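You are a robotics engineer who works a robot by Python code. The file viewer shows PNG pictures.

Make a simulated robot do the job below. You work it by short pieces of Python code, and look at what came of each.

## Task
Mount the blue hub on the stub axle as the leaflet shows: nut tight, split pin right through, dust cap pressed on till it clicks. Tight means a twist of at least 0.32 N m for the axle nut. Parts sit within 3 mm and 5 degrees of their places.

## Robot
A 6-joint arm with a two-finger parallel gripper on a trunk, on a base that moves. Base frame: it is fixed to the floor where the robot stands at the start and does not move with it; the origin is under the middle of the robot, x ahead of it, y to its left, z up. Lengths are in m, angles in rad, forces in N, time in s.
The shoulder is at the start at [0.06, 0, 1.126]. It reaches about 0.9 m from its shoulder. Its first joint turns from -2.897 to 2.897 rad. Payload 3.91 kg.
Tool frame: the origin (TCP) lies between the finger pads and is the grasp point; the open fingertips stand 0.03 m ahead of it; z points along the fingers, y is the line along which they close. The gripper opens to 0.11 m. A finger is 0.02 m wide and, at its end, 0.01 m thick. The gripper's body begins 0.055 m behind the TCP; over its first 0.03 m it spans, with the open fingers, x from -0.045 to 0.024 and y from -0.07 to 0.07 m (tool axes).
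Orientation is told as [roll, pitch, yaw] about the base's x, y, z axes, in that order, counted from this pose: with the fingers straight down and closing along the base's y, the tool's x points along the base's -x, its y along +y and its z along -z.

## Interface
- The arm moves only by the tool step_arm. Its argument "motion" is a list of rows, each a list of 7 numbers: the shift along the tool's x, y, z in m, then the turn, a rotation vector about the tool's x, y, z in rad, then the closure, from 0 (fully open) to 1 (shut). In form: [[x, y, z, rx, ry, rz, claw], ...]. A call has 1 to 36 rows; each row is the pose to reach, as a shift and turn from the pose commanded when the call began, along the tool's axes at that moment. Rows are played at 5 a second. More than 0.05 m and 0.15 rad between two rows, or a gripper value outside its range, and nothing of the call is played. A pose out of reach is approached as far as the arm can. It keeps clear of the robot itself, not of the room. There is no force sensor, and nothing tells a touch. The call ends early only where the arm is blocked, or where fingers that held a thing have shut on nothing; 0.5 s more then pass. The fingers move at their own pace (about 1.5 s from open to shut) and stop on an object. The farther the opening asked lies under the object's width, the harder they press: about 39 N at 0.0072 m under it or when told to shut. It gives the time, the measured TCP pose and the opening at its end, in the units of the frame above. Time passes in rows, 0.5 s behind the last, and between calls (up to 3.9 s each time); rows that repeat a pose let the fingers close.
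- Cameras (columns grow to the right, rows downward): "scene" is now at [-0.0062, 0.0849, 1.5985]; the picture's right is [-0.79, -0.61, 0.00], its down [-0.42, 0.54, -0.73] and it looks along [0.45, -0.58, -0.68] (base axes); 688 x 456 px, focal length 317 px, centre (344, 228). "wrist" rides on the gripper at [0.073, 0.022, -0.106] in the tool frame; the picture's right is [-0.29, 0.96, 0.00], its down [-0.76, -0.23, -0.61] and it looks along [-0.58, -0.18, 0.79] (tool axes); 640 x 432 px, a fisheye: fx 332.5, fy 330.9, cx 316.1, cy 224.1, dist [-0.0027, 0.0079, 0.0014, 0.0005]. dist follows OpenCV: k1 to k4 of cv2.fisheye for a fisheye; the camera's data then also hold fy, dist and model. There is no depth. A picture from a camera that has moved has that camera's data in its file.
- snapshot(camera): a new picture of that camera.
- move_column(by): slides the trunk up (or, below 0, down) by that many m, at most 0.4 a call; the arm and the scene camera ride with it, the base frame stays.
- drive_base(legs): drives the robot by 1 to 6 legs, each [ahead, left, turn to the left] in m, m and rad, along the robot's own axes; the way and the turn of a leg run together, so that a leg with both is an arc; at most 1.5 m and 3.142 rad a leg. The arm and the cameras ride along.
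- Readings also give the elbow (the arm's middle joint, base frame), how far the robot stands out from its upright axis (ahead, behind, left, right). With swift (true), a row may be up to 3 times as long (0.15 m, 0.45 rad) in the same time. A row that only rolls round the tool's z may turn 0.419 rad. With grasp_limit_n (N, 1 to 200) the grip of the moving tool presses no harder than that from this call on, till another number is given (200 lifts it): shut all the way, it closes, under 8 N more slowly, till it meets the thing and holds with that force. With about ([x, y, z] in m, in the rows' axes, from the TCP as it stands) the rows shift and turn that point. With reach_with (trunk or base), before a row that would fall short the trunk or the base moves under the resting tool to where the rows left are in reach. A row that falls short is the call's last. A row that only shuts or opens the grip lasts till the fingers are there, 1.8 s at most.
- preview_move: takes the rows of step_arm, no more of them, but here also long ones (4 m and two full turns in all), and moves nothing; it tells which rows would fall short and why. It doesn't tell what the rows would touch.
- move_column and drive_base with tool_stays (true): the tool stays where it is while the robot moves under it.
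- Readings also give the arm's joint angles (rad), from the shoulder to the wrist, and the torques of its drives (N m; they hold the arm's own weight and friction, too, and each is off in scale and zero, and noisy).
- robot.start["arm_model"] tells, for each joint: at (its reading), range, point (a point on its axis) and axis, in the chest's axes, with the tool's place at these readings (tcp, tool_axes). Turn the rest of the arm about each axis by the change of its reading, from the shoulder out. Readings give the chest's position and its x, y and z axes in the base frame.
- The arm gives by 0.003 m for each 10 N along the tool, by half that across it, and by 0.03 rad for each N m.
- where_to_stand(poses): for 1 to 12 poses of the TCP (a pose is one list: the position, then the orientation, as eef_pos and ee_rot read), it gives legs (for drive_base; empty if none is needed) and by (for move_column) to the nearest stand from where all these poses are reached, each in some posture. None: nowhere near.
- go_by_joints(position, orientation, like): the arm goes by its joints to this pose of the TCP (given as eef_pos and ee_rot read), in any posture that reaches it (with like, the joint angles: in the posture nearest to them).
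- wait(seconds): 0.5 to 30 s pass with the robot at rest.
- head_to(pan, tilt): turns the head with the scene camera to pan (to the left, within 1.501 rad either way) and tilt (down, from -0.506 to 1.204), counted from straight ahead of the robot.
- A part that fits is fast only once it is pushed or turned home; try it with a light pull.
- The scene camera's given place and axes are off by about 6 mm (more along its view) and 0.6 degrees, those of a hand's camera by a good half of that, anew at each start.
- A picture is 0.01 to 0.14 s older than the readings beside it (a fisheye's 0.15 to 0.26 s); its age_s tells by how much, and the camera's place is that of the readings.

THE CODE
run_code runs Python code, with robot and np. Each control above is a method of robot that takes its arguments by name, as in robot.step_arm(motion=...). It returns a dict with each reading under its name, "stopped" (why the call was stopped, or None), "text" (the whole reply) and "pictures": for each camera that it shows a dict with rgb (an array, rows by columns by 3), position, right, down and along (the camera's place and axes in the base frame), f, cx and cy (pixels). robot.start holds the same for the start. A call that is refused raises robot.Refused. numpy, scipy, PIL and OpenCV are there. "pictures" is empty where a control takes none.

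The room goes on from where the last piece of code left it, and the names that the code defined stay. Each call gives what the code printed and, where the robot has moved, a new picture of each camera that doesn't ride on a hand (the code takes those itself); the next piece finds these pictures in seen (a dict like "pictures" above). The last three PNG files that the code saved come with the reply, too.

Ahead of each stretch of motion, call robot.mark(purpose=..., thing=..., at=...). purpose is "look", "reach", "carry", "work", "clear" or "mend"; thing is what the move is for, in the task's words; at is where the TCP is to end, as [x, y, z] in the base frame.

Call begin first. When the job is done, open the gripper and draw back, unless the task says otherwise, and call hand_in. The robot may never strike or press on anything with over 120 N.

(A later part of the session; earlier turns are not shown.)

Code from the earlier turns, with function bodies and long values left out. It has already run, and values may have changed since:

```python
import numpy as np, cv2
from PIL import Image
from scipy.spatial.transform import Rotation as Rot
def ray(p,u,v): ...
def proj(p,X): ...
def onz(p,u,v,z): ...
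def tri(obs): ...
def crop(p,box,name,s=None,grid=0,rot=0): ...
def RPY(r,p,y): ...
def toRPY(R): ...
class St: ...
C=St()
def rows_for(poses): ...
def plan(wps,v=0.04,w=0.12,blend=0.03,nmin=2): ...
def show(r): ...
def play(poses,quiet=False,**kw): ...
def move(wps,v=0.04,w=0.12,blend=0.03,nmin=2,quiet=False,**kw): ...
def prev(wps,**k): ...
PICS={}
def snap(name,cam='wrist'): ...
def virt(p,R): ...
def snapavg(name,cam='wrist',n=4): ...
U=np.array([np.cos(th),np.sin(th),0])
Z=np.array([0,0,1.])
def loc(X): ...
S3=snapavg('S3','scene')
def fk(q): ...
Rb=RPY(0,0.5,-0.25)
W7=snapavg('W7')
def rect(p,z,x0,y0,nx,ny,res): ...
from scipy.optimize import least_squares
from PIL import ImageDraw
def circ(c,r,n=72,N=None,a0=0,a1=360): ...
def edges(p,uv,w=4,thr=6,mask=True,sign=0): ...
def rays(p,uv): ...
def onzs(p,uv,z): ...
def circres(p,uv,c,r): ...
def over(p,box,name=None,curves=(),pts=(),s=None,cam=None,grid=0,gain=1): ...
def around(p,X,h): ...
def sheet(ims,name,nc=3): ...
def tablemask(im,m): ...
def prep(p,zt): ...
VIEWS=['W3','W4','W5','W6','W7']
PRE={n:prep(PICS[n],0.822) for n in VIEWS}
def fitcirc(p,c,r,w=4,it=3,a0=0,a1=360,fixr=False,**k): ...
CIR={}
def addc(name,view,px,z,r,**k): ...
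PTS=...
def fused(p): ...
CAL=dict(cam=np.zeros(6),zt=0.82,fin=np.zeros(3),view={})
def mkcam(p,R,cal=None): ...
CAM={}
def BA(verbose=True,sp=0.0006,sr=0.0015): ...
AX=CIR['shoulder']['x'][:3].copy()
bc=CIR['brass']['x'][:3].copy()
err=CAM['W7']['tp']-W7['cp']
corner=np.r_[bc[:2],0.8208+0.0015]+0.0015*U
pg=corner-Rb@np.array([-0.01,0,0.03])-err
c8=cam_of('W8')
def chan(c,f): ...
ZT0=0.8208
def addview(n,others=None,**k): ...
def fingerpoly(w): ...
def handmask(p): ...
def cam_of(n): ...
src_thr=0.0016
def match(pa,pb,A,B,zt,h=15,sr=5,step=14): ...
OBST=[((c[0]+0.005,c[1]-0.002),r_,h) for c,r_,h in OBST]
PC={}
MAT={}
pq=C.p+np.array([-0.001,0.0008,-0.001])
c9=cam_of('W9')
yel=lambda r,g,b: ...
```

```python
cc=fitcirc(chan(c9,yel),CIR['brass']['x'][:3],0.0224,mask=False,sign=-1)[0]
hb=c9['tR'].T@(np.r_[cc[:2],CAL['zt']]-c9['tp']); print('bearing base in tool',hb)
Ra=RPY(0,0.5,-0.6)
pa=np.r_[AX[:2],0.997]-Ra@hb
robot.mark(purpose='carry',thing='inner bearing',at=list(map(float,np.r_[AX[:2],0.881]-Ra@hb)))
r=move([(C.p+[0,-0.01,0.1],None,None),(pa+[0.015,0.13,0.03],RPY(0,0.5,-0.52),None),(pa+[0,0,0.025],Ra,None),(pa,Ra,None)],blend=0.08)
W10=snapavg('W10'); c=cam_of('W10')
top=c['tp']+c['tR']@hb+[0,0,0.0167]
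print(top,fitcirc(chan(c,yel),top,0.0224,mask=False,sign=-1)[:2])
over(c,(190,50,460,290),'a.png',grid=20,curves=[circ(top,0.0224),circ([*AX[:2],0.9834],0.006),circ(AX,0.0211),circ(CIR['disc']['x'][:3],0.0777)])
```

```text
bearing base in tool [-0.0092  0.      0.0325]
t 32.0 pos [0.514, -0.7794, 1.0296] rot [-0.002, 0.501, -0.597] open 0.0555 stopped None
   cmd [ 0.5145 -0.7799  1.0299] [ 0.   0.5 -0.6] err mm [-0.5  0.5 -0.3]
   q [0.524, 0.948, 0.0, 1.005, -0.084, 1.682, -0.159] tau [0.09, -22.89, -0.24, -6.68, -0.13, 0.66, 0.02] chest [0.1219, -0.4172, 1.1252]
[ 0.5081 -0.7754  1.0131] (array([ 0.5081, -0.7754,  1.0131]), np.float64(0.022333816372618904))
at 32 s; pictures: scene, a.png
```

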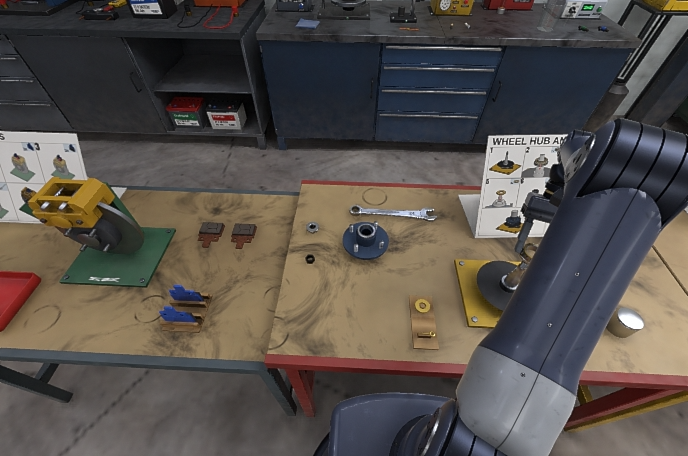

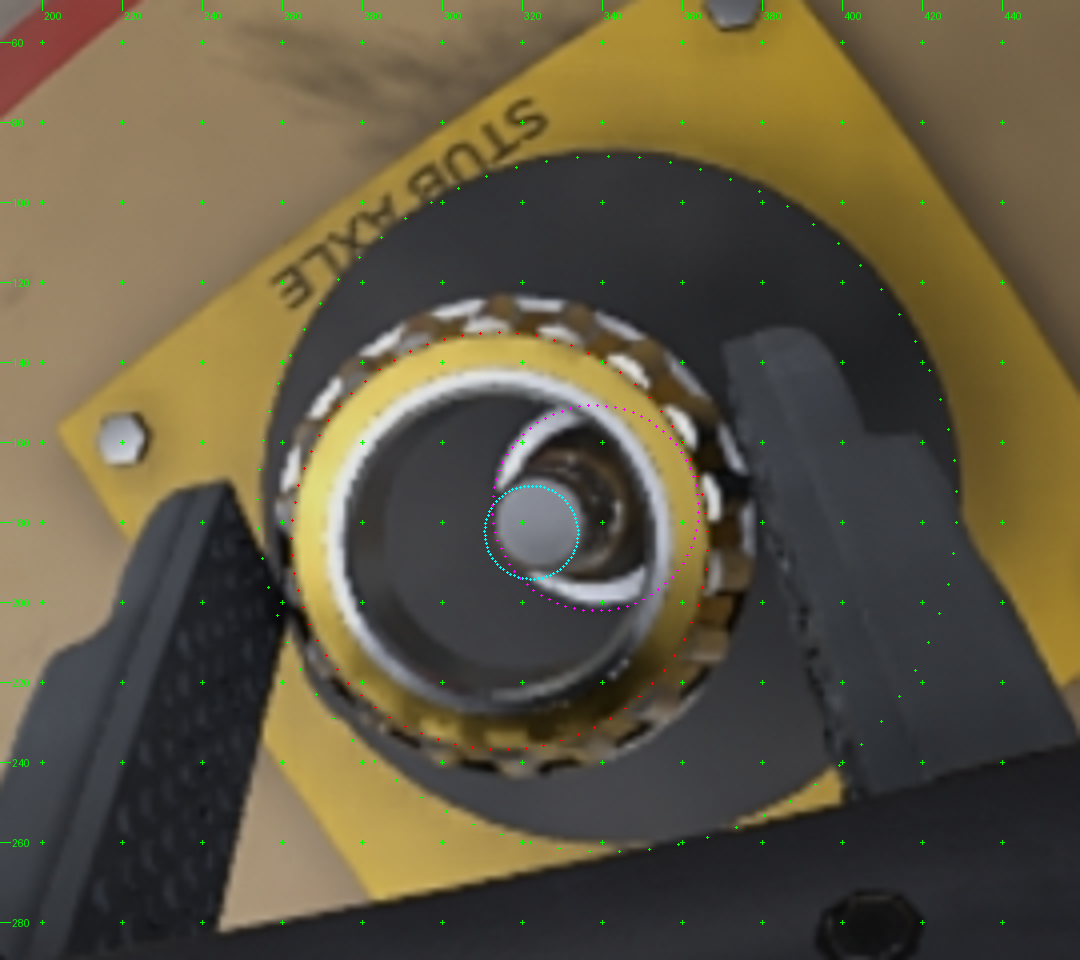

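```python
_hm=handmask
def handmask(p):
    m=_hm(p)
    if p.get('held') is not None: cv2.fillPoly(m,[np.array(p['held'],np.int32)],0)
    return m
def cam_of(n):
    q=dict(CAM[n]) if n in CAM else mkcam(*fused(PICS[n])[:2]); q['rgb']=PICS[n]['rgb']; q['rd']=PICS[n]['rd']
    if 'held' in PICS[n]: q['held']=PICS[n]['held']
    return q
def obsc(name,n,w=4,f=None,**k):
    c=cam_of(n); x=CIR[name]['x']; a=fitcirc(chan(c,f) if f else c,x[:3],x[3],w=w,**k)
    print(name,n,'d mm',((a[0]-x[:3])*1000).round(1),'r',round(a[1],5),'/',round(x[3],5),len(a[2])); CIR[name]['obs'][n]=a[2]
def screw(name,n):
    c=cam_of(n); X=PTS[name]['x']; u,v=proj(c,X)
    if not(12<u<628 and 12<v<420) or handmask(c)[int(v)-9:int(v)+10,int(u)-9:int(u)+10].min()==0: return
    im,m=rect(c,X[2]-0.001,X[0]-0.015,X[1]-0.015,121,121,0.00025); h=cv2.cvtColor(im,cv2.COLOR_RGB2HSV)
    k,lab,st,cen=cv2.connectedComponentsWithStats((h[...,1]<90).astype(np.uint8)); l=lab[60,60]
    if l==0: return
    P=np.array([X[0]-0.015+cen[l][1]*0.00025,X[1]-0.015+cen[l][0]*0.00025,X[2]-0.001])
    print(name,n,((P-X)*1000).round(1),st[l][4]); PTS[name]['obs'][n]=tuple(proj(c,P))
W10['held']=proj(c,circ(c['tp']+c['tR']@hb,0.031,24)).astype(np.int32)
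obsc('disc','W10'); screw('NL','W10'); screw('NR','W10')
a=fitcirc(c,onz(c,323.5,181,0.9834),0.0055,w=2.5,mask=False); print(a[:2]); PTS['top']['obs']['W10']=(323.7,180.7)
addview('W10'); BA()
c=cam_of('W10'); AX=CIR['shoulder']['x'][:3].copy(); print('bearing base',c['tp']+c['tR']@hb,AX)
# spindle profile from the side views
ims=[]
for n in ['W5','W6']:
    q=cam_of(n); d=AX-q['position']; d[2]=0; d/=np.linalg.norm(d); e=np.cross(d,Z)
    ss,zz=np.meshgrid(np.arange(-0.03,0.03,0.000125),np.arange(0.99,0.865,-0.000125))
    uv=proj(q,np.r_[AX[:2],0]+ss.reshape(-1,1)*e+zz.reshape(-1,1)*Z).reshape(*ss.shape,2).astype(np.float32)
    im=Image.fromarray(cv2.remap(q['rgb'],uv[...,0],uv[...,1],cv2.INTER_CUBIC)); dr=ImageDraw.Draw(im)
    for z in np.arange(0.87,0.991,0.01):
        y=(0.99-z)*8000; dr.text((0,y-5),'%.2f'%z,fill=(0,255,0))
        for x in range(40,480,40): dr.ellipse([x-1,y-1,x+1,y+1],fill=(0,255,0))
    ims.append(im)
sheet(ims,'a.png')
```

```text
disc W10 d mm [-0.4  1.8  0. ] r 0.07772 / 0.07773 32
NL W10 [-0.9  2.1 -1. ] 2096
(array([ 0.5083, -0.7739,  0.9834]), np.float64(0.005572308193326541))
cam [-0.0054  0.0007  0.0025 -0.0053 -0.0032 -0.0058] sd [0.0005 0.0002 0.0007 0.0016 0.0011 0.0009] zt 0.8215 0.0008 fin [-0.0003  0.0008 -0.0015]
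{'prior': 1.0, 'views': 1.06, 'fing': 0.43, 'ptop': 0.47, 'pFL': 0.2, 'pFR': 0.15, 'pNL': 0.26, 'pNR': 0.3, 'peye': 0.2, 'cwasher': 0.21, 'cbrass': 0.27, 'cshoulder': 0.21, 'cdisc': 0.2, 'mW3W4': 0.09, 'mW3W5': 0.15, 'mW4W5': 0.15, 'mW4W6': 0.1, 'mW5W6': 0.14, 'mW6W7': 0.27, 'mW6W8': 0.21, 'mW7W8': 0.17, 'mW3W10': 0.06, 'mW4W10': 0.13, 'mW5W10': 0.23, 'mW6W10': 0.19}
W3 [ 0.3  0.6  0.   1.  -0.5  0.4] vs cmd [-0.4 -1.8  0.3] [ 2.1 -0.1  0.3]
W4 [-0.8 -0.3  0.2  0.4  0.6 -0.2] vs cmd [-0.8 -1.1  1.4] [-0.5  1.4  4.1]
W5 [-0.4  0.2 -0.  -1.1  0.2 -1.5] vs cmd [1.6 0.2 1.2] [0.3 4.9 0.5]
W6 [ 0.8  1.  -0.8  1.   0.3 -0.4] vs cmd [-0.3 -1.5  0.2] [-2.2  2.3  2.3]
W7 [-0.   0.4  0.2 -1.9  0.1  7.3] vs cmd [-1.9 -0.3 -0.5] [-2.7  2.   4.8]
W8 [ 0.1 -0.9  0.5  1.3 -0.1 -0.2] vs cmd [-0.9 -1.4  0.4] [-2.5 -0.6 -3.4]
W10 [-0.  -1.2 -0.2 -0.2 -0.5  0.1] vs cmd [-0.3 -0.9 -0.8] [-1.2  0.9  3.2]
top [ 0.5084 -0.7756  0.9839]
FL [ 0.6126 -0.7047  0.8364]
FR [ 0.5663 -0.887   0.8374]
NL [ 0.4501 -0.664   0.8369]
NR [ 0.404  -0.8463  0.8364]
eye [ 0.4323 -0.5448  0.843 ]
washer [ 0.5089 -0.5494  0.8387  0.0187]
brass [ 0.5637 -0.2482  0.8382  0.0224]
shoulder [ 0.5083 -0.7754  0.8816  0.0211]
disc [ 0.5083 -0.7754  0.8643  0.0777]
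bearing base [ 0.508  -0.7765  0.9962] [ 0.5083 -0.7754  0.8816]
at 32 s; pictures: a.png
```

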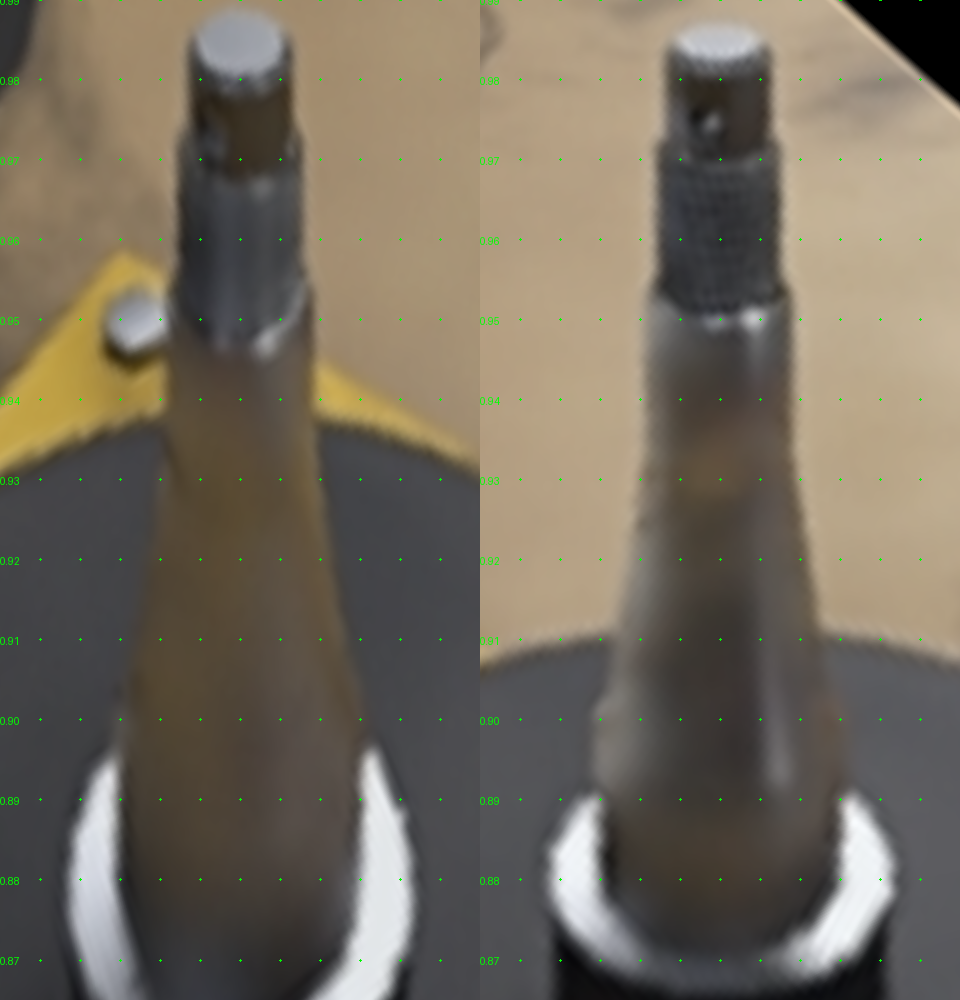

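```python
hb=hb+Rb.T@np.array([0,0,0.0004])   # table estimate and camera offset changed in the last fit
base=c['tp']+c['tR']@hb
pn=C.p+np.r_[AX[:2],0.904]-base
r=move([(pn,None,None)],v=0.025)
W11=snapavg('W11'); W11['held']=W10['held']; c=cam_of('W11')
obsc('disc','W11'); screw('NL','W11'); screw('NR','W11')
top=c['tp']+c['tR']@hb+[0,0,0.0167]
over(c,(130,20,500,320),'a.png',grid=20,curves=[circ(top,0.0224),circ([*AX[:2],0.9839],0.0056),circ(CIR['disc']['x'][:3],0.0777)])
print('base',c['tp']+c['tR']@hb)
```

```text
t 33.7 pos [0.5147, -0.7784, 0.9389] rot [-0.002, 0.499, -0.597] open 0.0555 stopped None
   cmd [ 0.5148 -0.7787  0.9373] [ 0.   0.5 -0.6] err mm [-0.1  0.3  1.6]
   q [0.524, 1.087, 0.0, 1.04, -0.084, 1.506, -0.145] tau [-0.35, -23.32, -0.25, -5.71, -0.06, 0.62, 0.05] chest [0.1219, -0.4173, 1.1253]
disc W11 d mm [ 0.6 -0.2  0. ] r 0.07799 / 0.07773 24
NR W11 [-0.8 -0.9 -1. ] 2509
base [ 0.5077 -0.7747  0.9059]
at 34 s; pictures: scene, a.png
```

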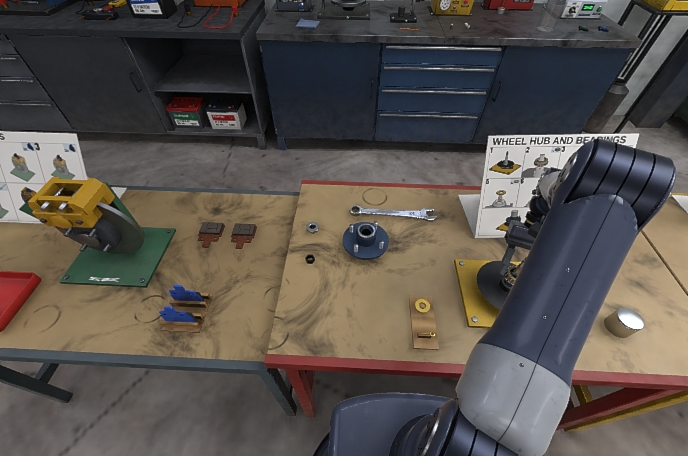

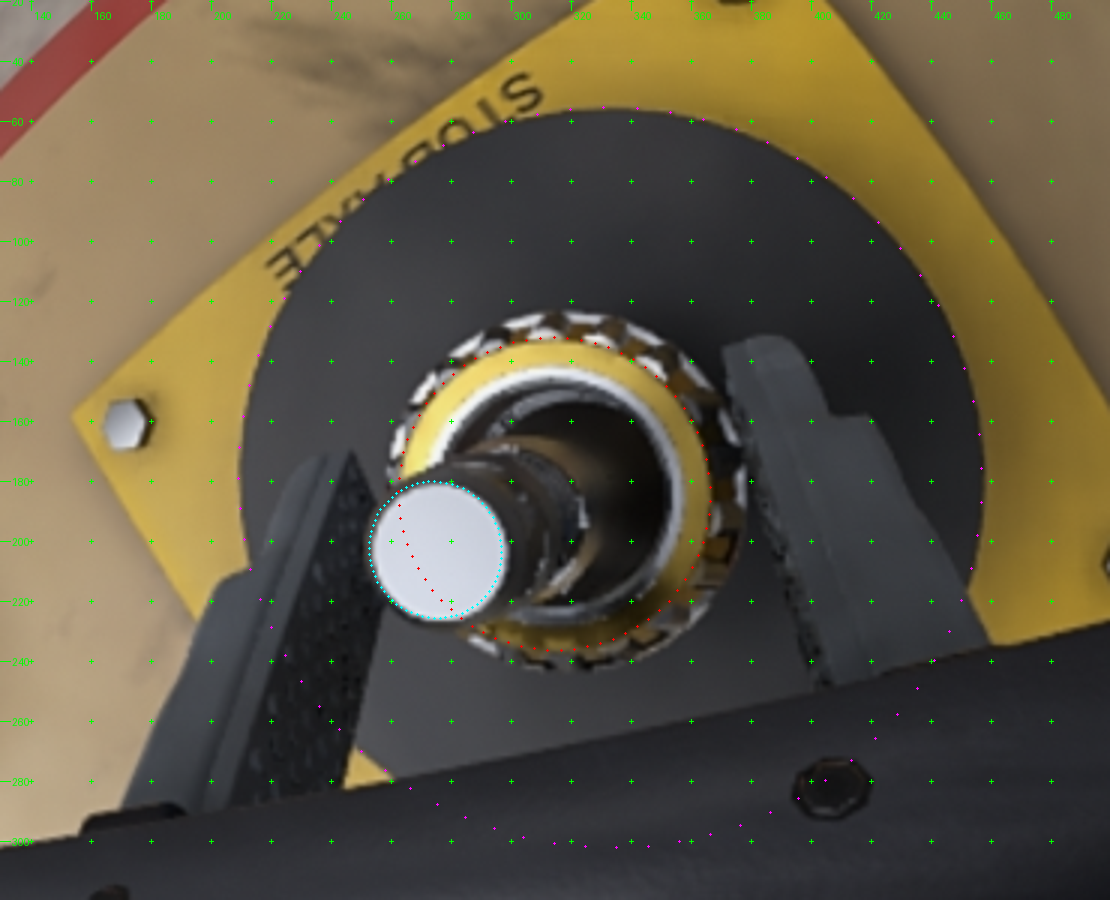

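```python
a=fitcirc(c,PTS['top']['x'],0.0056,w=3,mask=False,sign=-1); print(a[:2])
CIR['tip']=dict(x=np.r_[PTS['top']['x'],a[1]],obs={'W11':a[2]})
pn=C.p+np.array([0.0009,-0.0006,0.8808-0.9059])
r=move([(C.p+[0.0009,-0.0006,-0.005],None,None),(pn,None,None)],v=0.006)
W12=snapavg('W12'); W12['held']=W10['held']; c=cam_of('W12')
obsc('disc','W12'); obsc('tip','W12',w=8,mask=False,sign=-1); screw('NR','W12'); screw('FL','W12')
top=c['tp']+c['tR']@hb+[0,0,0.0167]
over(c,(130,20,500,320),'a.png',grid=20,curves=[circ(top,0.0224),circ([*AX[:2],0.9839],0.0056),circ(CIR['disc']['x'][:3],0.0777)])
print('base',c['tp']+c['tR']@hb, fitcirc(chan(c,yel),top,0.0224,mask=False,sign=-1)[:2])
```

```text
(array([ 0.5087, -0.7753,  0.9839]), np.float64(0.0056239013393524695))
t 35.2 pos [0.5154, -0.7799, 0.9141] rot [-0.002, 0.501, -0.597] open 0.0555 stopped None
   cmd [ 0.5157 -0.7793  0.9122] [ 0.   0.5 -0.6] err mm [-0.3 -0.6  1.9]
   q [0.522, 1.136, 0.0, 1.028, -0.084, 1.471, -0.141] tau [-0.72, -22.44, -0.38, -5.05, 0.44, 0.53, 0.04] chest [0.1217, -0.4174, 1.1253]
disc W12 d mm [ 0.8 -0.2  0. ] r 0.07751 / 0.07773 30
tip W12 d mm [ 0.8 -0.1  0. ] r 0.00555 / 0.00562 60
NR W12 [-0.1 -0.8 -1. ] 2445
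base [ 0.5092 -0.7756  0.881 ] (array([ 0.5095, -0.7757,  0.8977]), np.float64(0.022384917760676613))
at 35 s; pictures: scene, a.png
```

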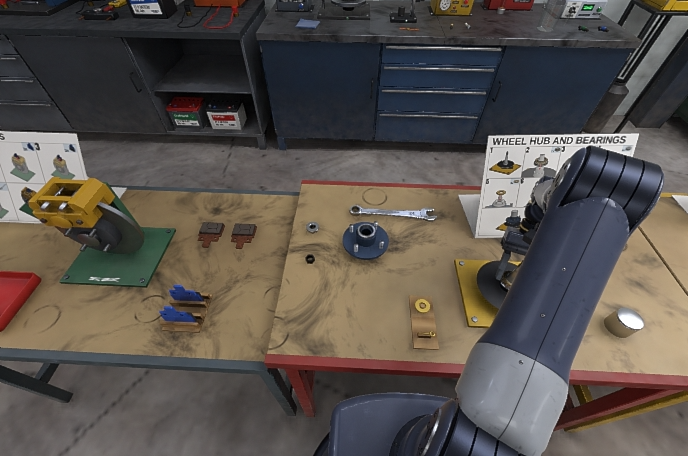

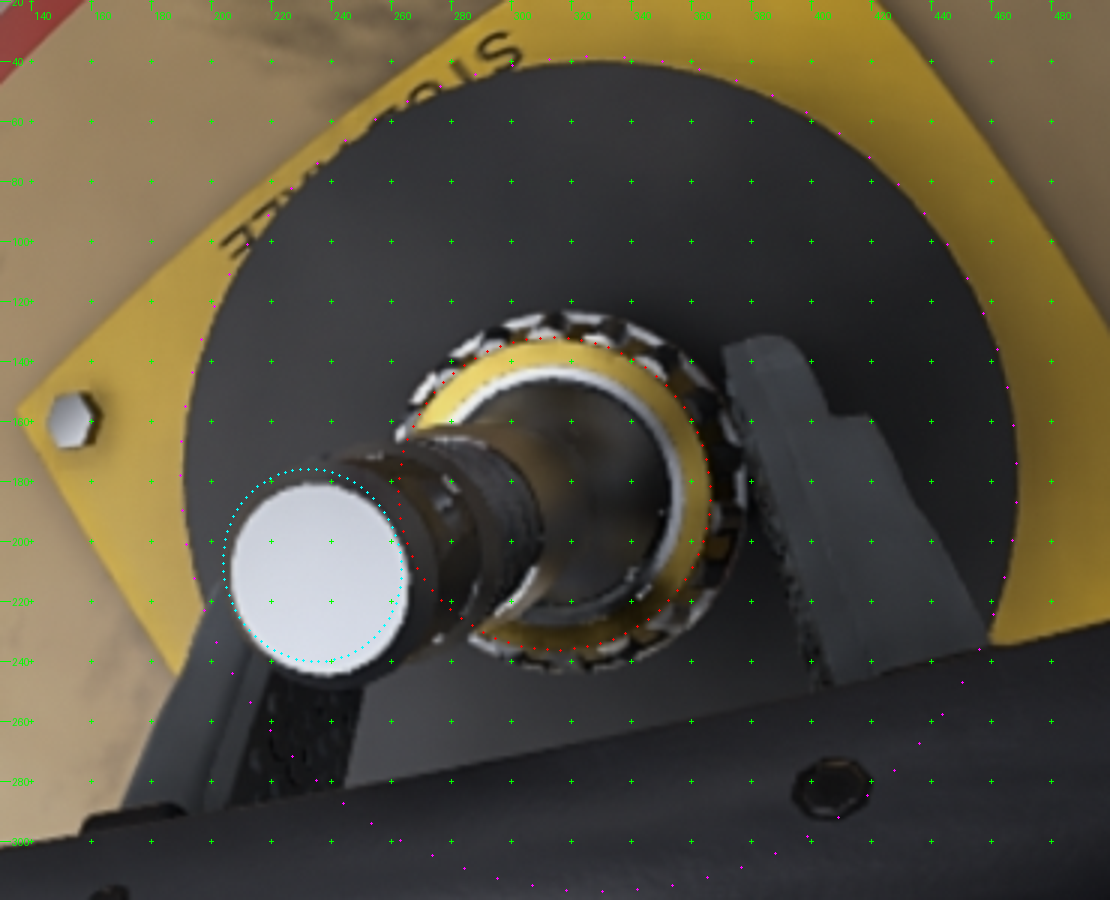

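```python
addview('W11'); addview('W12'); BA(False)
print({k:v['x'] for k,v in CIR.items()}); c=cam_of('W12'); print('base',c['tp']+c['tR']@hb)
c4,c5,c3=cam_of('W4'),cam_of('W5'),cam_of('W3')
ht,e=tri([(c5,532.5,162.5),(S3,367,230)]);print('hub top',ht,e)
print('stud',tri([(c5,496,142.5),(c4,615.5,138.5)]))
for z in (0.885,0.895): print(onz(c5,532.5,162.5,z))
print([onz(c5,u,v,0.88) for u,v in[(496,142.5),(551,120.5),(552,168)]])
pl_yaw=np.arctan2(*((PTS['FL']['x']+PTS['FR']['x']-PTS['NL']['x']-PTS['NR']['x'])[[1,0]])); print(pl_yaw, np.arctan2(*((PTS['FL']['x']-PTS['FR']['x']+PTS['NL']['x']-PTS['NR']['x'])[[1,0]]))-np.pi/2)
hc=onz(c5,532.5,162.5,0.893)
robot.mark(purpose='clear',thing='inner bearing',at=list(map(float,C.p+[0.02,0,0.13])))
Rh=RPY(0,0,-0.2); ph=np.r_[hc[:2],0.96]
p0,R0_=C.p.copy(),C.R.copy()
C.g=0.36
ps=[(p0,R0_,0.36)]+plan([(p0+[0.012,-0.008,0.125],Ra,0.33)],v=0.04)
r=play(ps)
W13=snapavg('W13')
robot.mark(purpose='reach',thing='blue hub',at=list(map(float,np.r_[hc[:2],0.9])))
r=move([(C.p+[0.07,0.1,0.015],RPY(0,0.33,-0.47),0.33),(ph,Rh,0.33)],blend=0.08)
W14=snapavg('W14'); crop(W14,(0,0,640,432),'a.png',s=2,grid=40); crop(W13,(200,50,480,290),'b.png',s=3)
```

```text
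cam [-0.0055  0.0007  0.0028 -0.0052 -0.003  -0.0062] sd [0.0004 0.0002 0.0006 0.0013 0.0009 0.0008] zt 0.8212 0.0007 fin [-0.0003  0.0007 -0.0015]
{'washer': array([ 0.509 , -0.5495,  0.8384,  0.0187]), 'brass': array([ 0.5637, -0.2482,  0.838 ,  0.0224]), 'shoulder': array([ 0.5085, -0.7754,  0.8813,  0.0211]), 'disc': array([ 0.5086, -0.7755,  0.864 ,  0.0778]), 'tip': array([ 0.5087, -0.7756,  0.9838,  0.0056])}
base [ 0.5088 -0.7754  0.8815]
hub top [ 0.7429 -0.4502  0.8841] [0.0013139101567181408, 0.0013123845901529326]
stud (array([ 0.6999, -0.4896,  0.8758]), [4.968091992045993e-05, 4.968091992028413e-05])
[ 0.7437 -0.4509  0.885 ]
[ 0.7319 -0.4558  0.895 ]
[array([ 0.6959, -0.491 ,  0.88  ]), array([ 0.698 , -0.4189,  0.88  ]), array([ 0.7743, -0.42  ,  0.88  ])]
-0.2443934331852167 -0.24851501510954144
t 37.2 pos [0.5273, -0.7862, 1.0384] rot [-0.002, 0.501, -0.597] open 0.0733 stopped None
   cmd [ 0.5277 -0.7873  1.0372] [ 0.   0.5 -0.6] err mm [-0.4  1.1  1.2]
   q [0.517, 0.977, 0.0, 0.918, -0.082, 1.738, -0.159] tau [0.27, -21.97, -0.1, -7.09, -0.08, 0.58, 0.03] chest [0.1219, -0.4173, 1.1252]
t 40.7 pos [0.7354, -0.4573, 0.9607] rot [0.001, 0.005, -0.202] open 0.0733 stopped None
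   cmd [ 0.7343 -0.4548  0.96  ] [ 0.   0.  -0.2] err mm [ 1.1 -2.5  0.7]
   q [-0.199, 0.956, 0.0, 1.138, 0.0, 1.049, 0.157] tau [0.38, -22.26, -0.36, -6.47, 0.04, -0.03, 0.0] chest [0.1223, -0.4163, 1.1248]
at 41 s; pictures: scene, a.png, b.png
```

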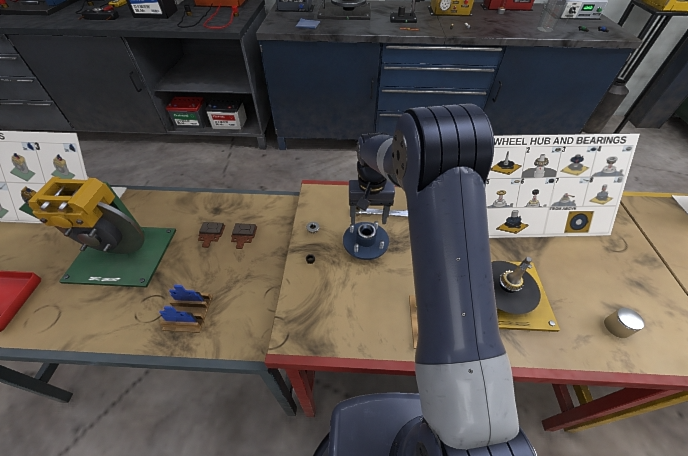

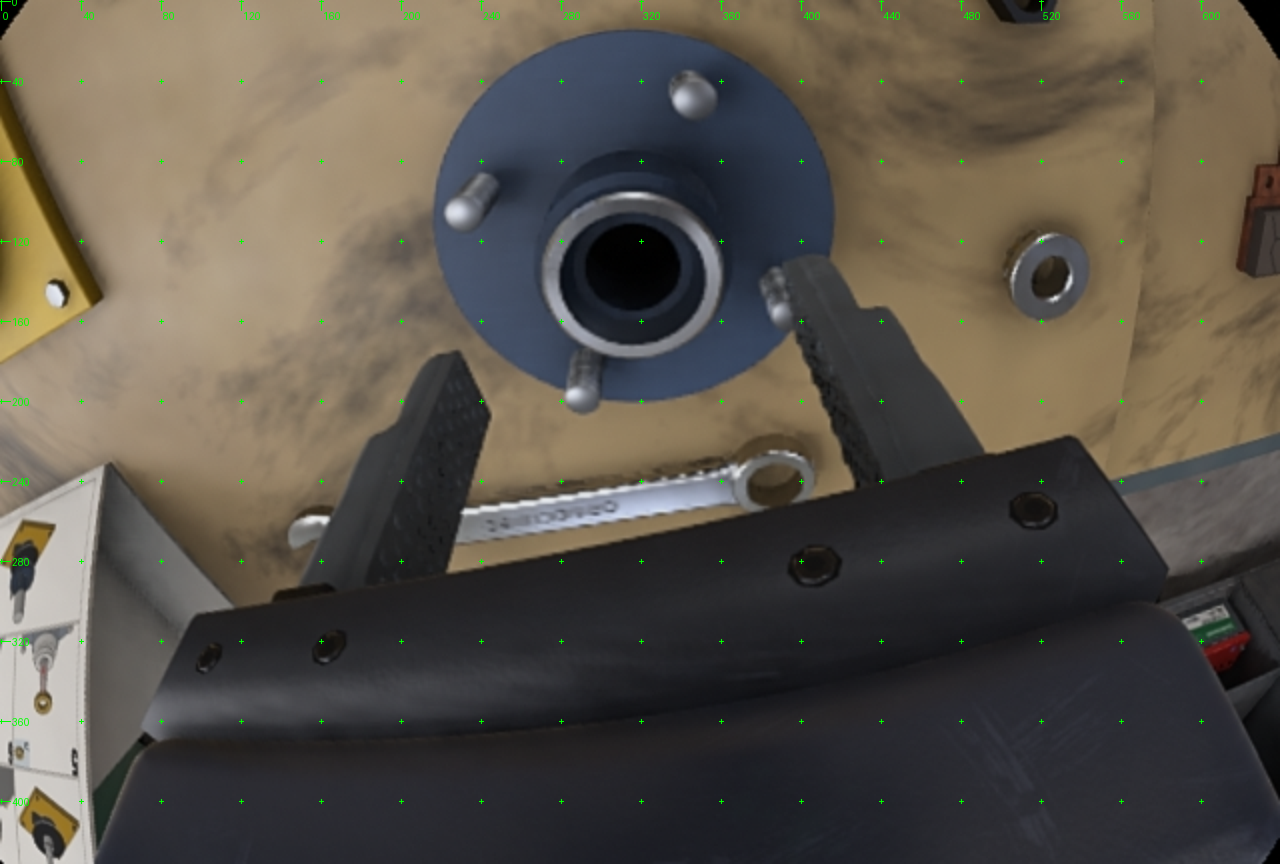

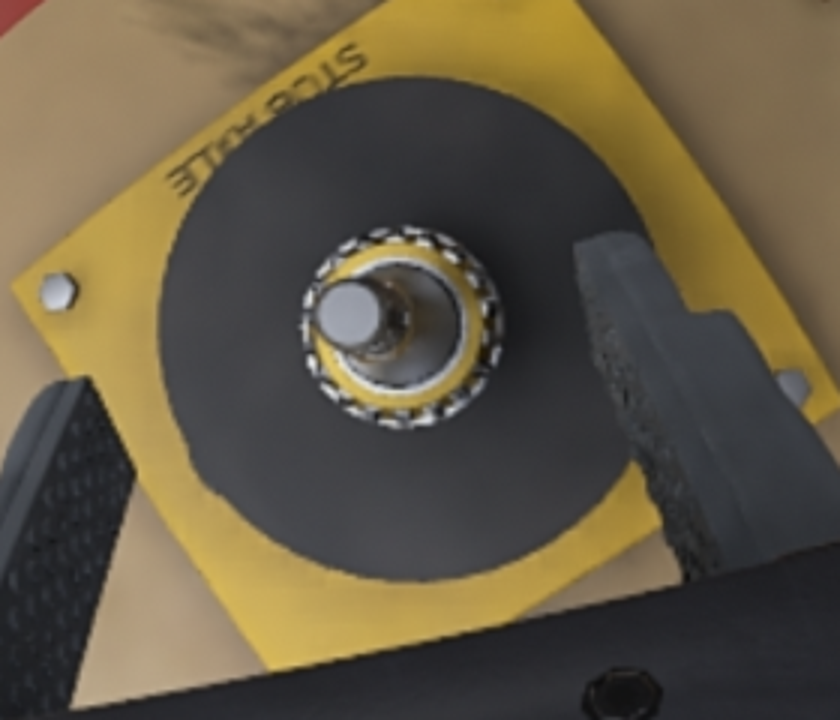

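```python
c=cam_of('W14')
ht,e=tri([(c5,532.5,162.5),(c,316.3,137)]);print(ht,e)
def addc(name,view,X,r,f=None,**k):
    p=cam_of(view); cc,r,uv=fitcirc(chan(p,f) if f else p,X,r,**k); print(name,view,cc,round(r,5),len(uv))
    CIR.setdefault(name,dict(x=np.r_[cc,r],obs={}))['obs'][view]=uv
addc('hubtop','W14',ht,0.0265,sign=-1); addc('hubtop','W5',ht,0.0265,w=2.5,mask=False)
blu=lambda r,g,b:128+(b-r)*2
fl=np.r_[ht[:2],0.853]
for n in ['W14','W5','W4']: addc('flange',n,fl,0.068,f=blu,w=7,sign=-1)
screw('FL','W14')
ob,e=tri([(c5,595.5,147),(c,524.5,137.5)]);print('outer',ob,e)
addc('outer','W14',ob,0.019,f=blu,sign=-1);addc('outer','W5',ob,0.019,f=blu,sign=-1,w=2.5)
OBST=[o for o in OBST if o[0][0]<0.7 or o[0][0]>0.73 or o[0][1]>-0.4]+[((0.738,-0.453),0.075,0.875),((0.738,-0.453),0.03,0.9)]
addview('W14'); BA()
c=cam_of('W14')
st=np.array([onz(c,u,v,0.876) for u,v in[(230.5,106.5),(347,49),(391,156),(291,198)]]);print(st,st.mean(0))
d=st-st.mean(0);print((np.arctan2(d[:,1],d[:,0])%(np.pi/2))-np.pi/4)
sheet([over(cam_of(n),around(cam_of(n),fl,h),s=s_,curves=[circ(CIR[k]['x'][:3],CIR[k]['x'][3]) for k in('hubtop','flange')]) for n,h,s_ in[('W14',110,3),('W5',66,5)]],'a.png')
```

```text
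[ 0.7349 -0.4554  0.8932] [0.0008461660552308045, 0.0008461660552307122]
hubtop W14 [ 0.7364 -0.4568  0.8932] 0.02506 50
hubtop W5 [ 0.7355 -0.4557  0.8932] 0.02571 36
flange W14 [ 0.7366 -0.457   0.853 ] 0.06751 52
flange W5 [ 0.7349 -0.4619  0.853 ] 0.0732 21
flange W4 [ 0.7301 -0.4595  0.853 ] 0.07313 16
FL W14 [-1.  -6.2 -1. ] 2962
outer [ 0.8276 -0.3107  0.8364] [0.0008228900987282218, 0.000822890098728257]
outer W14 [ 0.8295 -0.311   0.8364] 0.01995 60
outer W5 [ 0.8294 -0.3092  0.8364] 0.01977 60
cam [-0.0058  0.0007  0.0027 -0.0036 -0.004  -0.0061] sd [0.0004 0.0002 0.0006 0.0011 0.0009 0.0008] zt 0.8213 0.0007 fin [-0.0003  0.0007 -0.0015]
{'prior': 0.98, 'views': 1.01, 'fing': 0.43, 'ptop': 0.5, 'pFL': 0.82, 'pFR': 0.19, 'pNL': 0.33, 'pNR': 0.45, 'peye': 0.26, 'cwasher': 0.21, 'cbrass': 0.27, 'cshoulder': 0.22, 'cdisc': 0.22, 'ctip': 0.2, 'chubtop': 0.38, 'cflange': 1.07, 'couter': 0.29, 'mW3W4': 0.1, 'mW3W5': 0.17, 'mW4W5': 0.16, 'mW4W6': 0.1, 'mW5W6': 0.14, 'mW6W7': 0.26, 'mW6W8': 0.22, 'mW7W8': 0.16, 'mW3W10': 0.07, 'mW4W10': 0.13, 'mW5W10': 0.22, 'mW6W10': 0.18, 'mW3W11': 0.16, 'mW4W11': 0.17, 'mW5W11': 0.32, 'mW6W11': 0.27, 'mW10W11': 0.22, 'mW4W12': 0.21, 'mW5W12': 0.28, 'mW6W12': 0.32, 'mW10W12': 0.19, 'mW11W12': 0.15, 'mW3W14': 0.11, 'mW4W14': 0.37, 'mW5W14': 0.38, 'mW6W14': 0.27, 'mW10W14': 0.25, 'mW11W14': 0.42, 'mW12W14': 0.37}
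W3 [ 0.3  0.7  0.1  1.  -0.6  0.3] vs cmd [-0.4 -1.8  0.3] [ 2.1 -0.2  0.2]
W4 [-0.8 -0.3  0.3  0.3  0.4 -0.4] vs cmd [-0.7 -1.1  1.5] [-0.6  1.2  3.9]
W5 [-0.2  0.1 -0.2 -1.7 -0.2 -2.2] vs cmd [1.8 0.2 1. ] [-0.2  4.5 -0.2]
W6 [ 1.   0.6 -0.8  1.5 -0.1 -0.6] vs cmd [-0.1 -1.9  0.2] [-1.7  2.   2.1]
W7 [ 0.2  0.2  0.3 -2.8 -0.3  7. ] vs cmd [-1.7 -0.5 -0.4] [-3.6  1.6  4.5]
W8 [ 0.3 -1.1  0.6  1.1 -0.2 -0.4] vs cmd [-0.7 -1.6  0.5] [-2.7 -0.6 -3.6]
W10 [ 0.2 -1.3 -0.2 -0.7 -0.9  0.2] vs cmd [-0.1 -1.  -0.9] [-1.8  0.5  3.3]
W11 [-0.3 -0.4 -0.3  1.7  1.2  0.5] vs cmd [-1.2 -0.5  0.7] [-0.4  1.1  3.8]
W12 [-0.6  0.1  0.5 -0.9  0.5  0.5] vs cmd [-0.8 -0.4  1.8] [-1.7  2.3  4.4]
W14 [-0.1  1.1 -0.1  1.9  0.2  0.3] vs cmd [ 0.8 -1.4  0.5] [ 2.9  3.3 -2.1]
top [ 0.5086 -0.7757  0.9837]
FL [ 0.6122 -0.7051  0.8371]
FR [ 0.5662 -0.8871  0.8372]
NL [ 0.4501 -0.6642  0.8368]
NR [ 0.4036 -0.8467  0.8363]
eye [ 0.4324 -0.545   0.8431]
washer [ 0.5089 -0.5496  0.8388  0.0187]
brass [ 0.5638 -0.2485  0.8379  0.0224]
shoulder [ 0.5083 -0.7755  0.8814  0.0211]
disc [ 0.5083 -0.7755  0.8641  0.0777]
tip [ 0.5087 -0.7757  0.9838  0.0056]
hubtop [ 0.7368 -0.4558  0.8916  0.0253]
flange [ 0.7386 -0.4568  0.8453  0.07  ]
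outer [ 0.8301 -0.3092  0.8352  0.02  ]
[[ 0.6989 -0.4929  0.876 ]
 [ 0.7017 -0.4178  0.876 ]
 [ 0.7744 -0.4223  0.876 ]
 [ 0.7725 -0.4943  0.876 ]] [ 0.7369 -0.4568  0.876 ]
[-0.0264 -0.0521 -0.0421 -0.0247]
at 41 s; pictures: a.png
```

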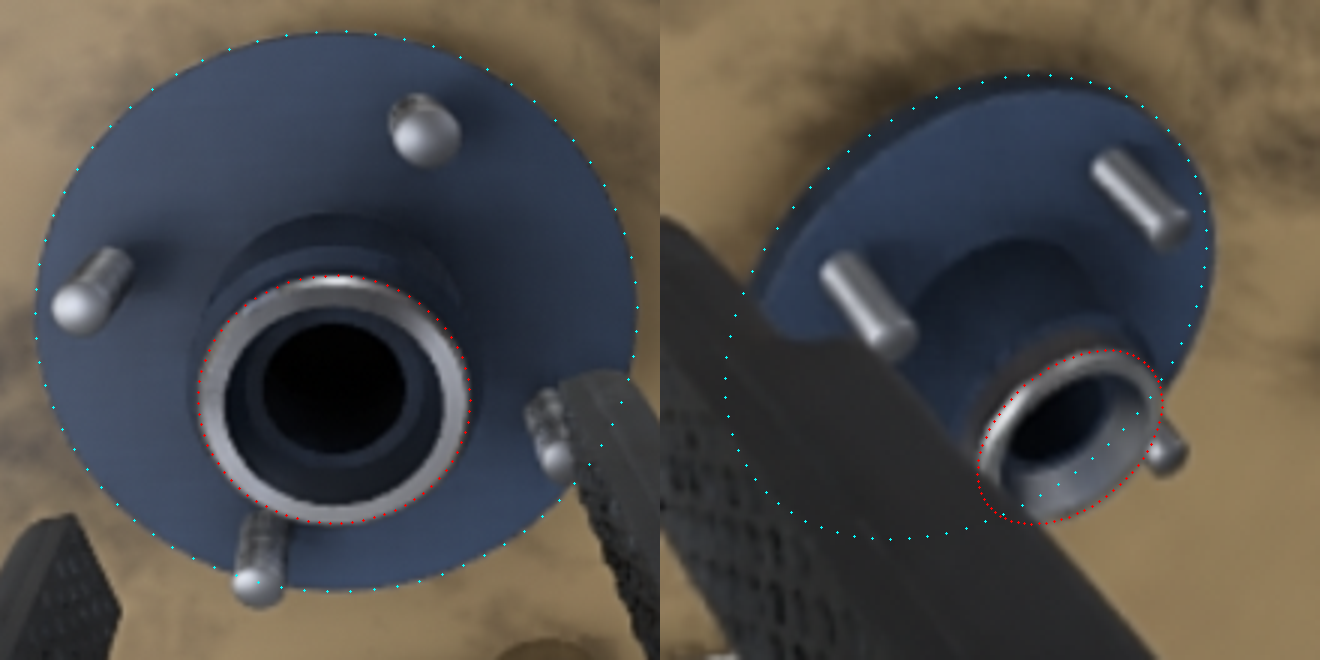

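```python
del CIR['flange']; PTS['FL']['obs'].pop('W14'); BA(False)
hc=CIR['hubtop']['x'][:3].copy(); print(hc,CIR['outer']['x'])
err=CAM['W14']['tp']-W14['cp']
Rh=Rot.from_rotvec([-0.0015,-0.0025,0]).as_matrix()@RPY(0,0,-0.036)
pg=np.r_[hc[:2],0.890]-err
r=move([(pg+[0,0,0.035],Rh,0.33),(pg,Rh,0.35)],v=0.025)
W15=snapavg('W15'); c=cam_of('W15'); print(fitcirc(c,hc,0.0253,sign=-1)[:2],c['tp'])
r=play([(pg,Rh,1.0)],grasp_limit_n=200)
W16=snapavg('W16'); c=cam_of('W16'); a=fitcirc(c,hc,0.0253,sign=-1); print(a[:2],c['tp'])
over(c,(130,0,500,320),'a.png',grid=20,curves=[circ(a[0],a[1])])
```

```text
cam [-0.0056  0.0007  0.0027 -0.0039 -0.0036 -0.0061] sd [0.0004 0.0002 0.0006 0.0011 0.0009 0.0008] zt 0.8214 0.0007 fin [-0.0003  0.0007 -0.0015]
[ 0.7365 -0.4557  0.8921] [ 0.8287 -0.3102  0.8367  0.0198]
t 42.0 pos [0.7352, -0.4558, 0.8913] rot [-0.001, 0.002, -0.034] open 0.0733 stopped None
   cmd [ 0.7357 -0.4543  0.8898] [-0.0014 -0.0026 -0.036 ] err mm [-0.5 -1.5  1.5]
   q [-0.202, 1.08, 0.0, 1.141, -0.002, 0.922, -0.007] tau [0.62, -22.32, -0.27, -6.37, 0.0, -0.03, 0.02] chest [0.1224, -0.4163, 1.1249]
(array([ 0.7344, -0.4539,  0.8921]), np.float64(0.02441009503163506)) [ 0.7358 -0.4559  0.8909]
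t 43.1 pos [0.735, -0.4546, 0.8894] rot [-0.002, -0.003, -0.033] open 0.0576 stopped None
   cmd [ 0.7357 -0.4543  0.8898] [-0.0014 -0.0026 -0.036 ] err mm [-0.7 -0.3 -0.4]
   q [-0.202, 1.082, 0.0, 1.141, 0.0, 0.916, -0.007] tau [1.14, -23.01, -0.21, -5.95, -0.31, 0.01, 0.04] chest [0.1224, -0.4161, 1.1248]
(array([ 0.7365, -0.4551,  0.8921]), np.float64(0.025238277074200743)) [ 0.7357 -0.4553  0.8891]
at 43 s; pictures: scene, a.png
```

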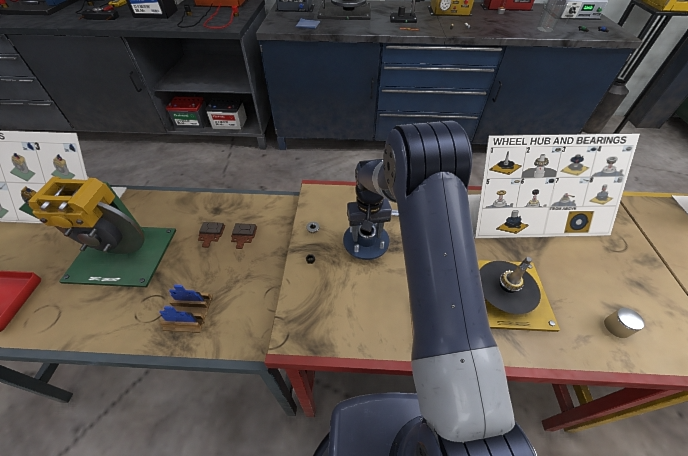

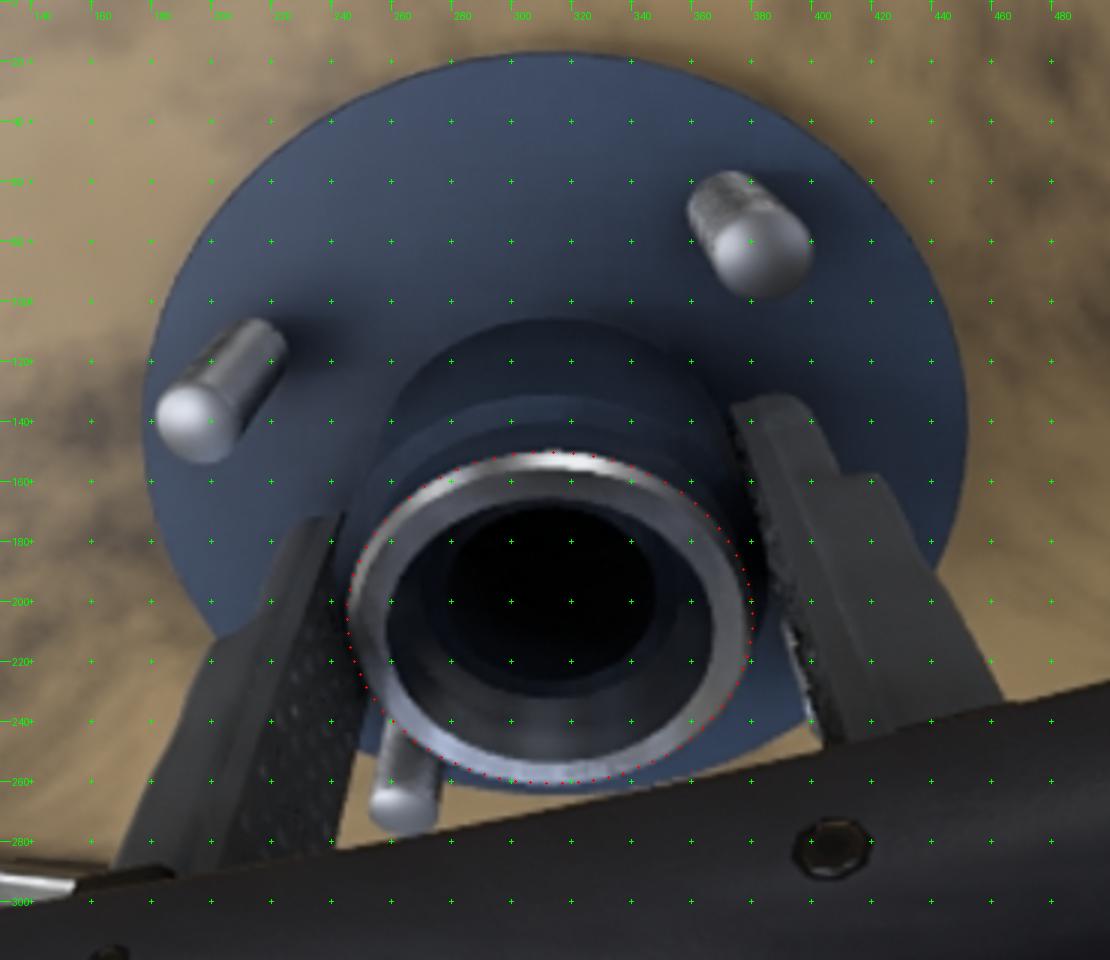

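```python
htool=c['tR'].T@(a[0]-c['tp']); hN=c['tR'].T@Z; print(htool,hN)
Ra=Rot.from_rotvec([0.001,-0.002,0]).as_matrix()@RPY(0,0,-0.248)
AX=np.array([0.5085,-0.7755,0.8814])
pa=np.r_[AX[:2],1.064]+[-0.0005,0.0008,0]
robot.mark(purpose='carry',thing='blue hub',at=[0.508,-0.775,0.949])
r=move([(C.p+[0,0,0.11],None,None),([0.575,-0.67,1.088],RPY(0,0,-0.18),None),(pa+[0,0,0.024],Ra,None),(pa,Ra,None)],blend=0.08,v=0.035)
W17=snapavg('W17'); c=cam_of('W17'); W17['held']=proj(c,circ(c['tp']-[0,0,0.036],0.074,24)).astype(np.int32)
top=c['tp']+c['tR']@htool; print(top,fitcirc(c,top,0.0253,sign=-1)[:2])
for k in('NL','NR','FL','FR'): screw(k,'W17')
over(c,(0,0,640,432),'a.png',s=2,curves=[circ(top,0.0253)]+[circ(PTS[k]['x'],0.006,12) for k in('NL','NR','FL','FR')])
```

```text
[-0.0008  0.0002 -0.0029] [-0.0018 -0.0012 -1.    ]
t 47.7 pos [0.5072, -0.7765, 1.0647] rot [0.005, 0.003, -0.245] open 0.0576 stopped None
   cmd [ 0.508  -0.7747  1.064 ] [ 0.0015 -0.0017 -0.248 ] err mm [-0.8 -1.8  0.7]
   q [0.565, 0.614, 0.0, 1.398, 0.003, 1.134, -0.565] tau [-0.05, -25.19, -0.16, -12.45, -0.04, 0.05, 0.03] chest [0.1215, -0.4178, 1.1264]
[ 0.5085 -0.7765  1.0676] (array([ 0.5085, -0.7765,  1.0676]), np.float64(0.02516487233685539))
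at 48 s; pictures: scene, a.png
```

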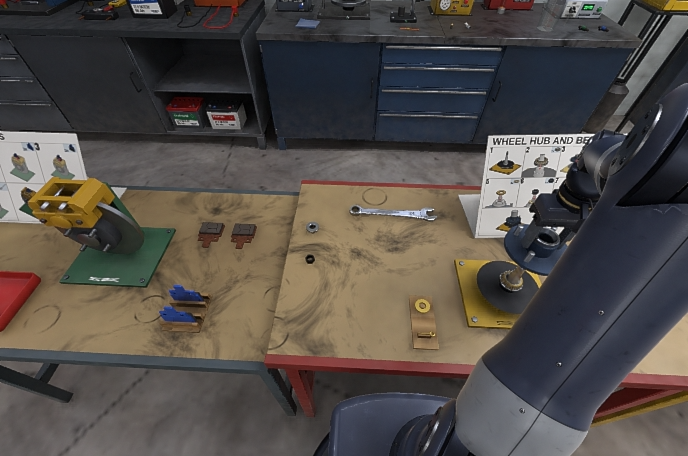

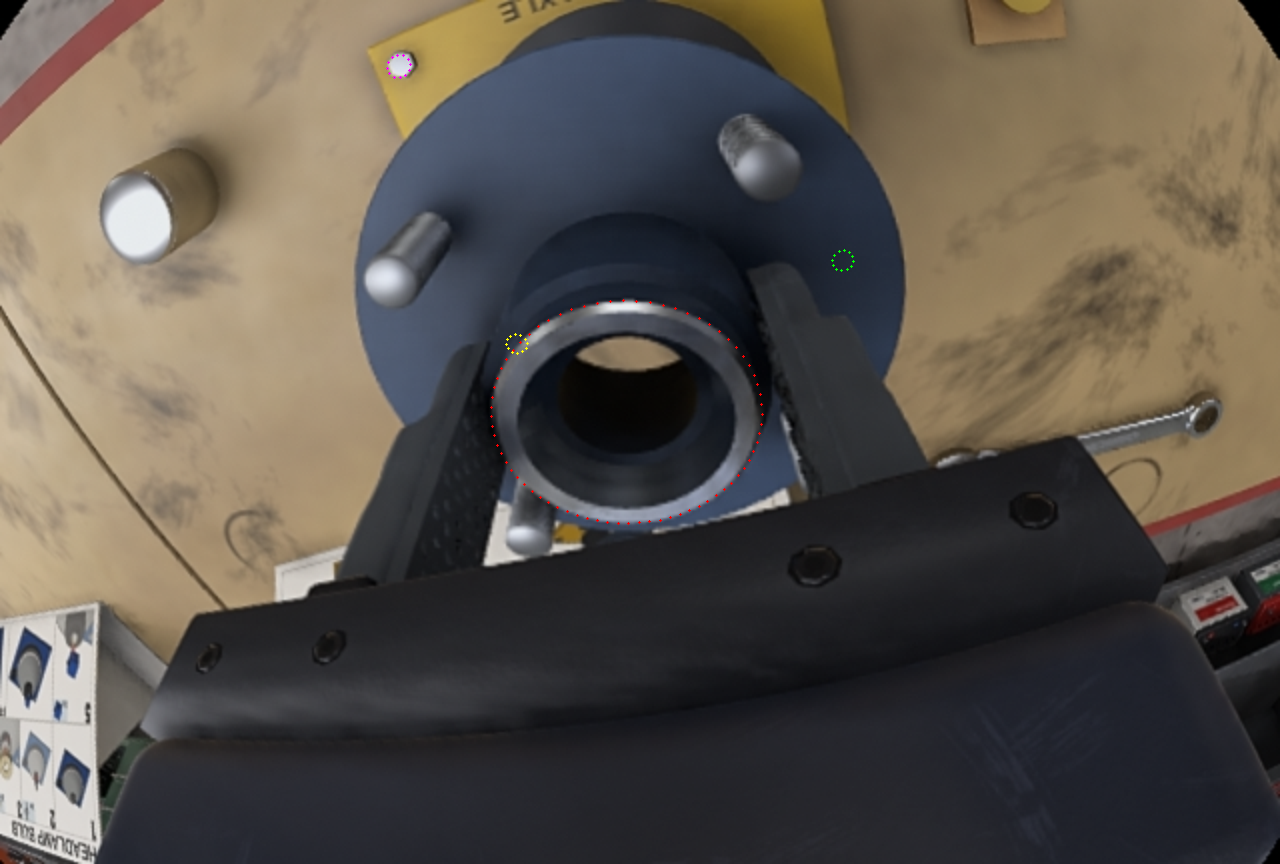

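```python
def reg(n,sp=0.0007,sr=0.002,verbose=True):
    b0=fused(PICS[n])[:2]
    mk=lambda x: mkcam(b0[0]+x[:3],Rot.from_rotvec(x[3:]).as_matrix()@b0[1])
    def res(x):
        c=mk(x); o=[x[:3]/sp,x[3:]/sr]
        for k,v in PTS.items():
            if n in v['obs']: o.append((proj(c,v['x'])-v['obs'][n])/0.5)
        for k,v in CIR.items():
            if n in v['obs']: o.append(circres(c,v['obs'][n],v['x'][:3],v['x'][3])/0.8)
        for (a,b_),m in MAT.items():
            if b_==n and a in CAM: o.append((np.atleast_2d(proj(c,onzs(CAM[a],m[:,:2],CAL['zt'])))-m[:,2:]).ravel()/0.7)
        return np.concatenate(o)
    so=least_squares(res,np.zeros(6),x_scale=1e-3,loss='soft_l1',f_scale=2); CAM[n]=mk(so.x); CAL['view'][n]=so.x
    sd=np.sqrt(np.diag(np.linalg.inv(so.jac.T@so.jac)))
    if verbose: print(n,'tcp',CAM[n]['tp'],'rpy',toRPY(CAM[n]['tR']),'d',(so.x*1000).round(1),'sd',(sd*1000).round(1),'n',len(so.fun),'rms',np.sqrt(np.mean(so.fun**2)).round(2))
    return cam_of(n)
addview('W17'); c=reg('W17')
base=c['tp']+c['tR']@(htool-hN*0.0707); print('base',base,'normal',c['tR']@hN)
nrm=c['tR']@hN; dR=Rot.from_rotvec(np.cross(nrm,Z)*0.7).as_matrix()
base=c['tp']+dR@c['tR']@(htool-hN*0.0707)
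pn=C.p+np.r_[AX[:2],0.905]-base; print(pn)
assert np.linalg.norm((pn-C.p)[:2])<0.004
r=move([(np.r_[pn[:2],C.p[2]-0.02],dR@C.R,None),(pn,None,None)],v=0.022)
W18=snapavg('W18'); W18['held']=W17['held']; addview('W18'); c=reg('W18')
base=c['tp']+c['tR']@(htool-hN*0.0707); print('base',base,'normal',c['tR']@hN)
top=c['tp']+c['tR']@htool; print(top,fitcirc(c,top,0.0253,sign=-1,mask=False)[:2]); print(fitcirc(c,CIR['tip']['x'][:3],0.0056,mask=False)[:2])
over(c,(130,0,500,320),'a.png',curves=[circ(top,0.0253),circ(CIR['tip']['x'][:3],0.0056)])
```

```text
W17 tcp [ 0.508  -0.7776  1.0646] rpy [ 0.005   0.0025 -0.2451] d [ 0.3 -1.1 -0.1 -0.4 -0.3  0.2] sd [0.3 0.2 0.1 0.6 1.1 0.3] n 390 rms 0.28
base [ 0.5086 -0.777   0.9968] normal [ 0.0026 -0.0071  1.    ]
[ 0.5078 -0.7728  0.9722]
t 49.4 pos [0.5077, -0.7742, 0.9732] rot [-0.003, -0.003, -0.243] open 0.0576 stopped None
   cmd [ 0.5078 -0.7728  0.9722] [-0.0029 -0.0047 -0.248 ] err mm [-0.1 -1.4  1. ]
   q [0.56, 0.756, 0.0, 1.489, 0.0, 0.892, -0.56] tau [-0.03, -26.95, -0.26, -10.32, -0.03, -0.15, 0.03] chest [0.1216, -0.4179, 1.1264]
W18 tcp [ 0.508  -0.7747  0.9726] rpy [-0.0024 -0.0034 -0.2448] d [ 0.3 -1.3 -0.4 -0.2 -0.2 -0.1] sd [0.3 0.2 0.1 0.6 1.2 0.3] n 376 rms 0.32
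base [ 0.5088 -0.7748  0.9049] normal [-0.0013  0.0015  1.    ]
[ 0.5087 -0.7746  0.9756] (array([ 0.5088, -0.7746,  0.9756]), np.float64(0.025288877937126645))
(array([ 0.5084, -0.7759,  0.9839]), np.float64(0.006077703205825761))
at 49 s; pictures: scene, a.png
```

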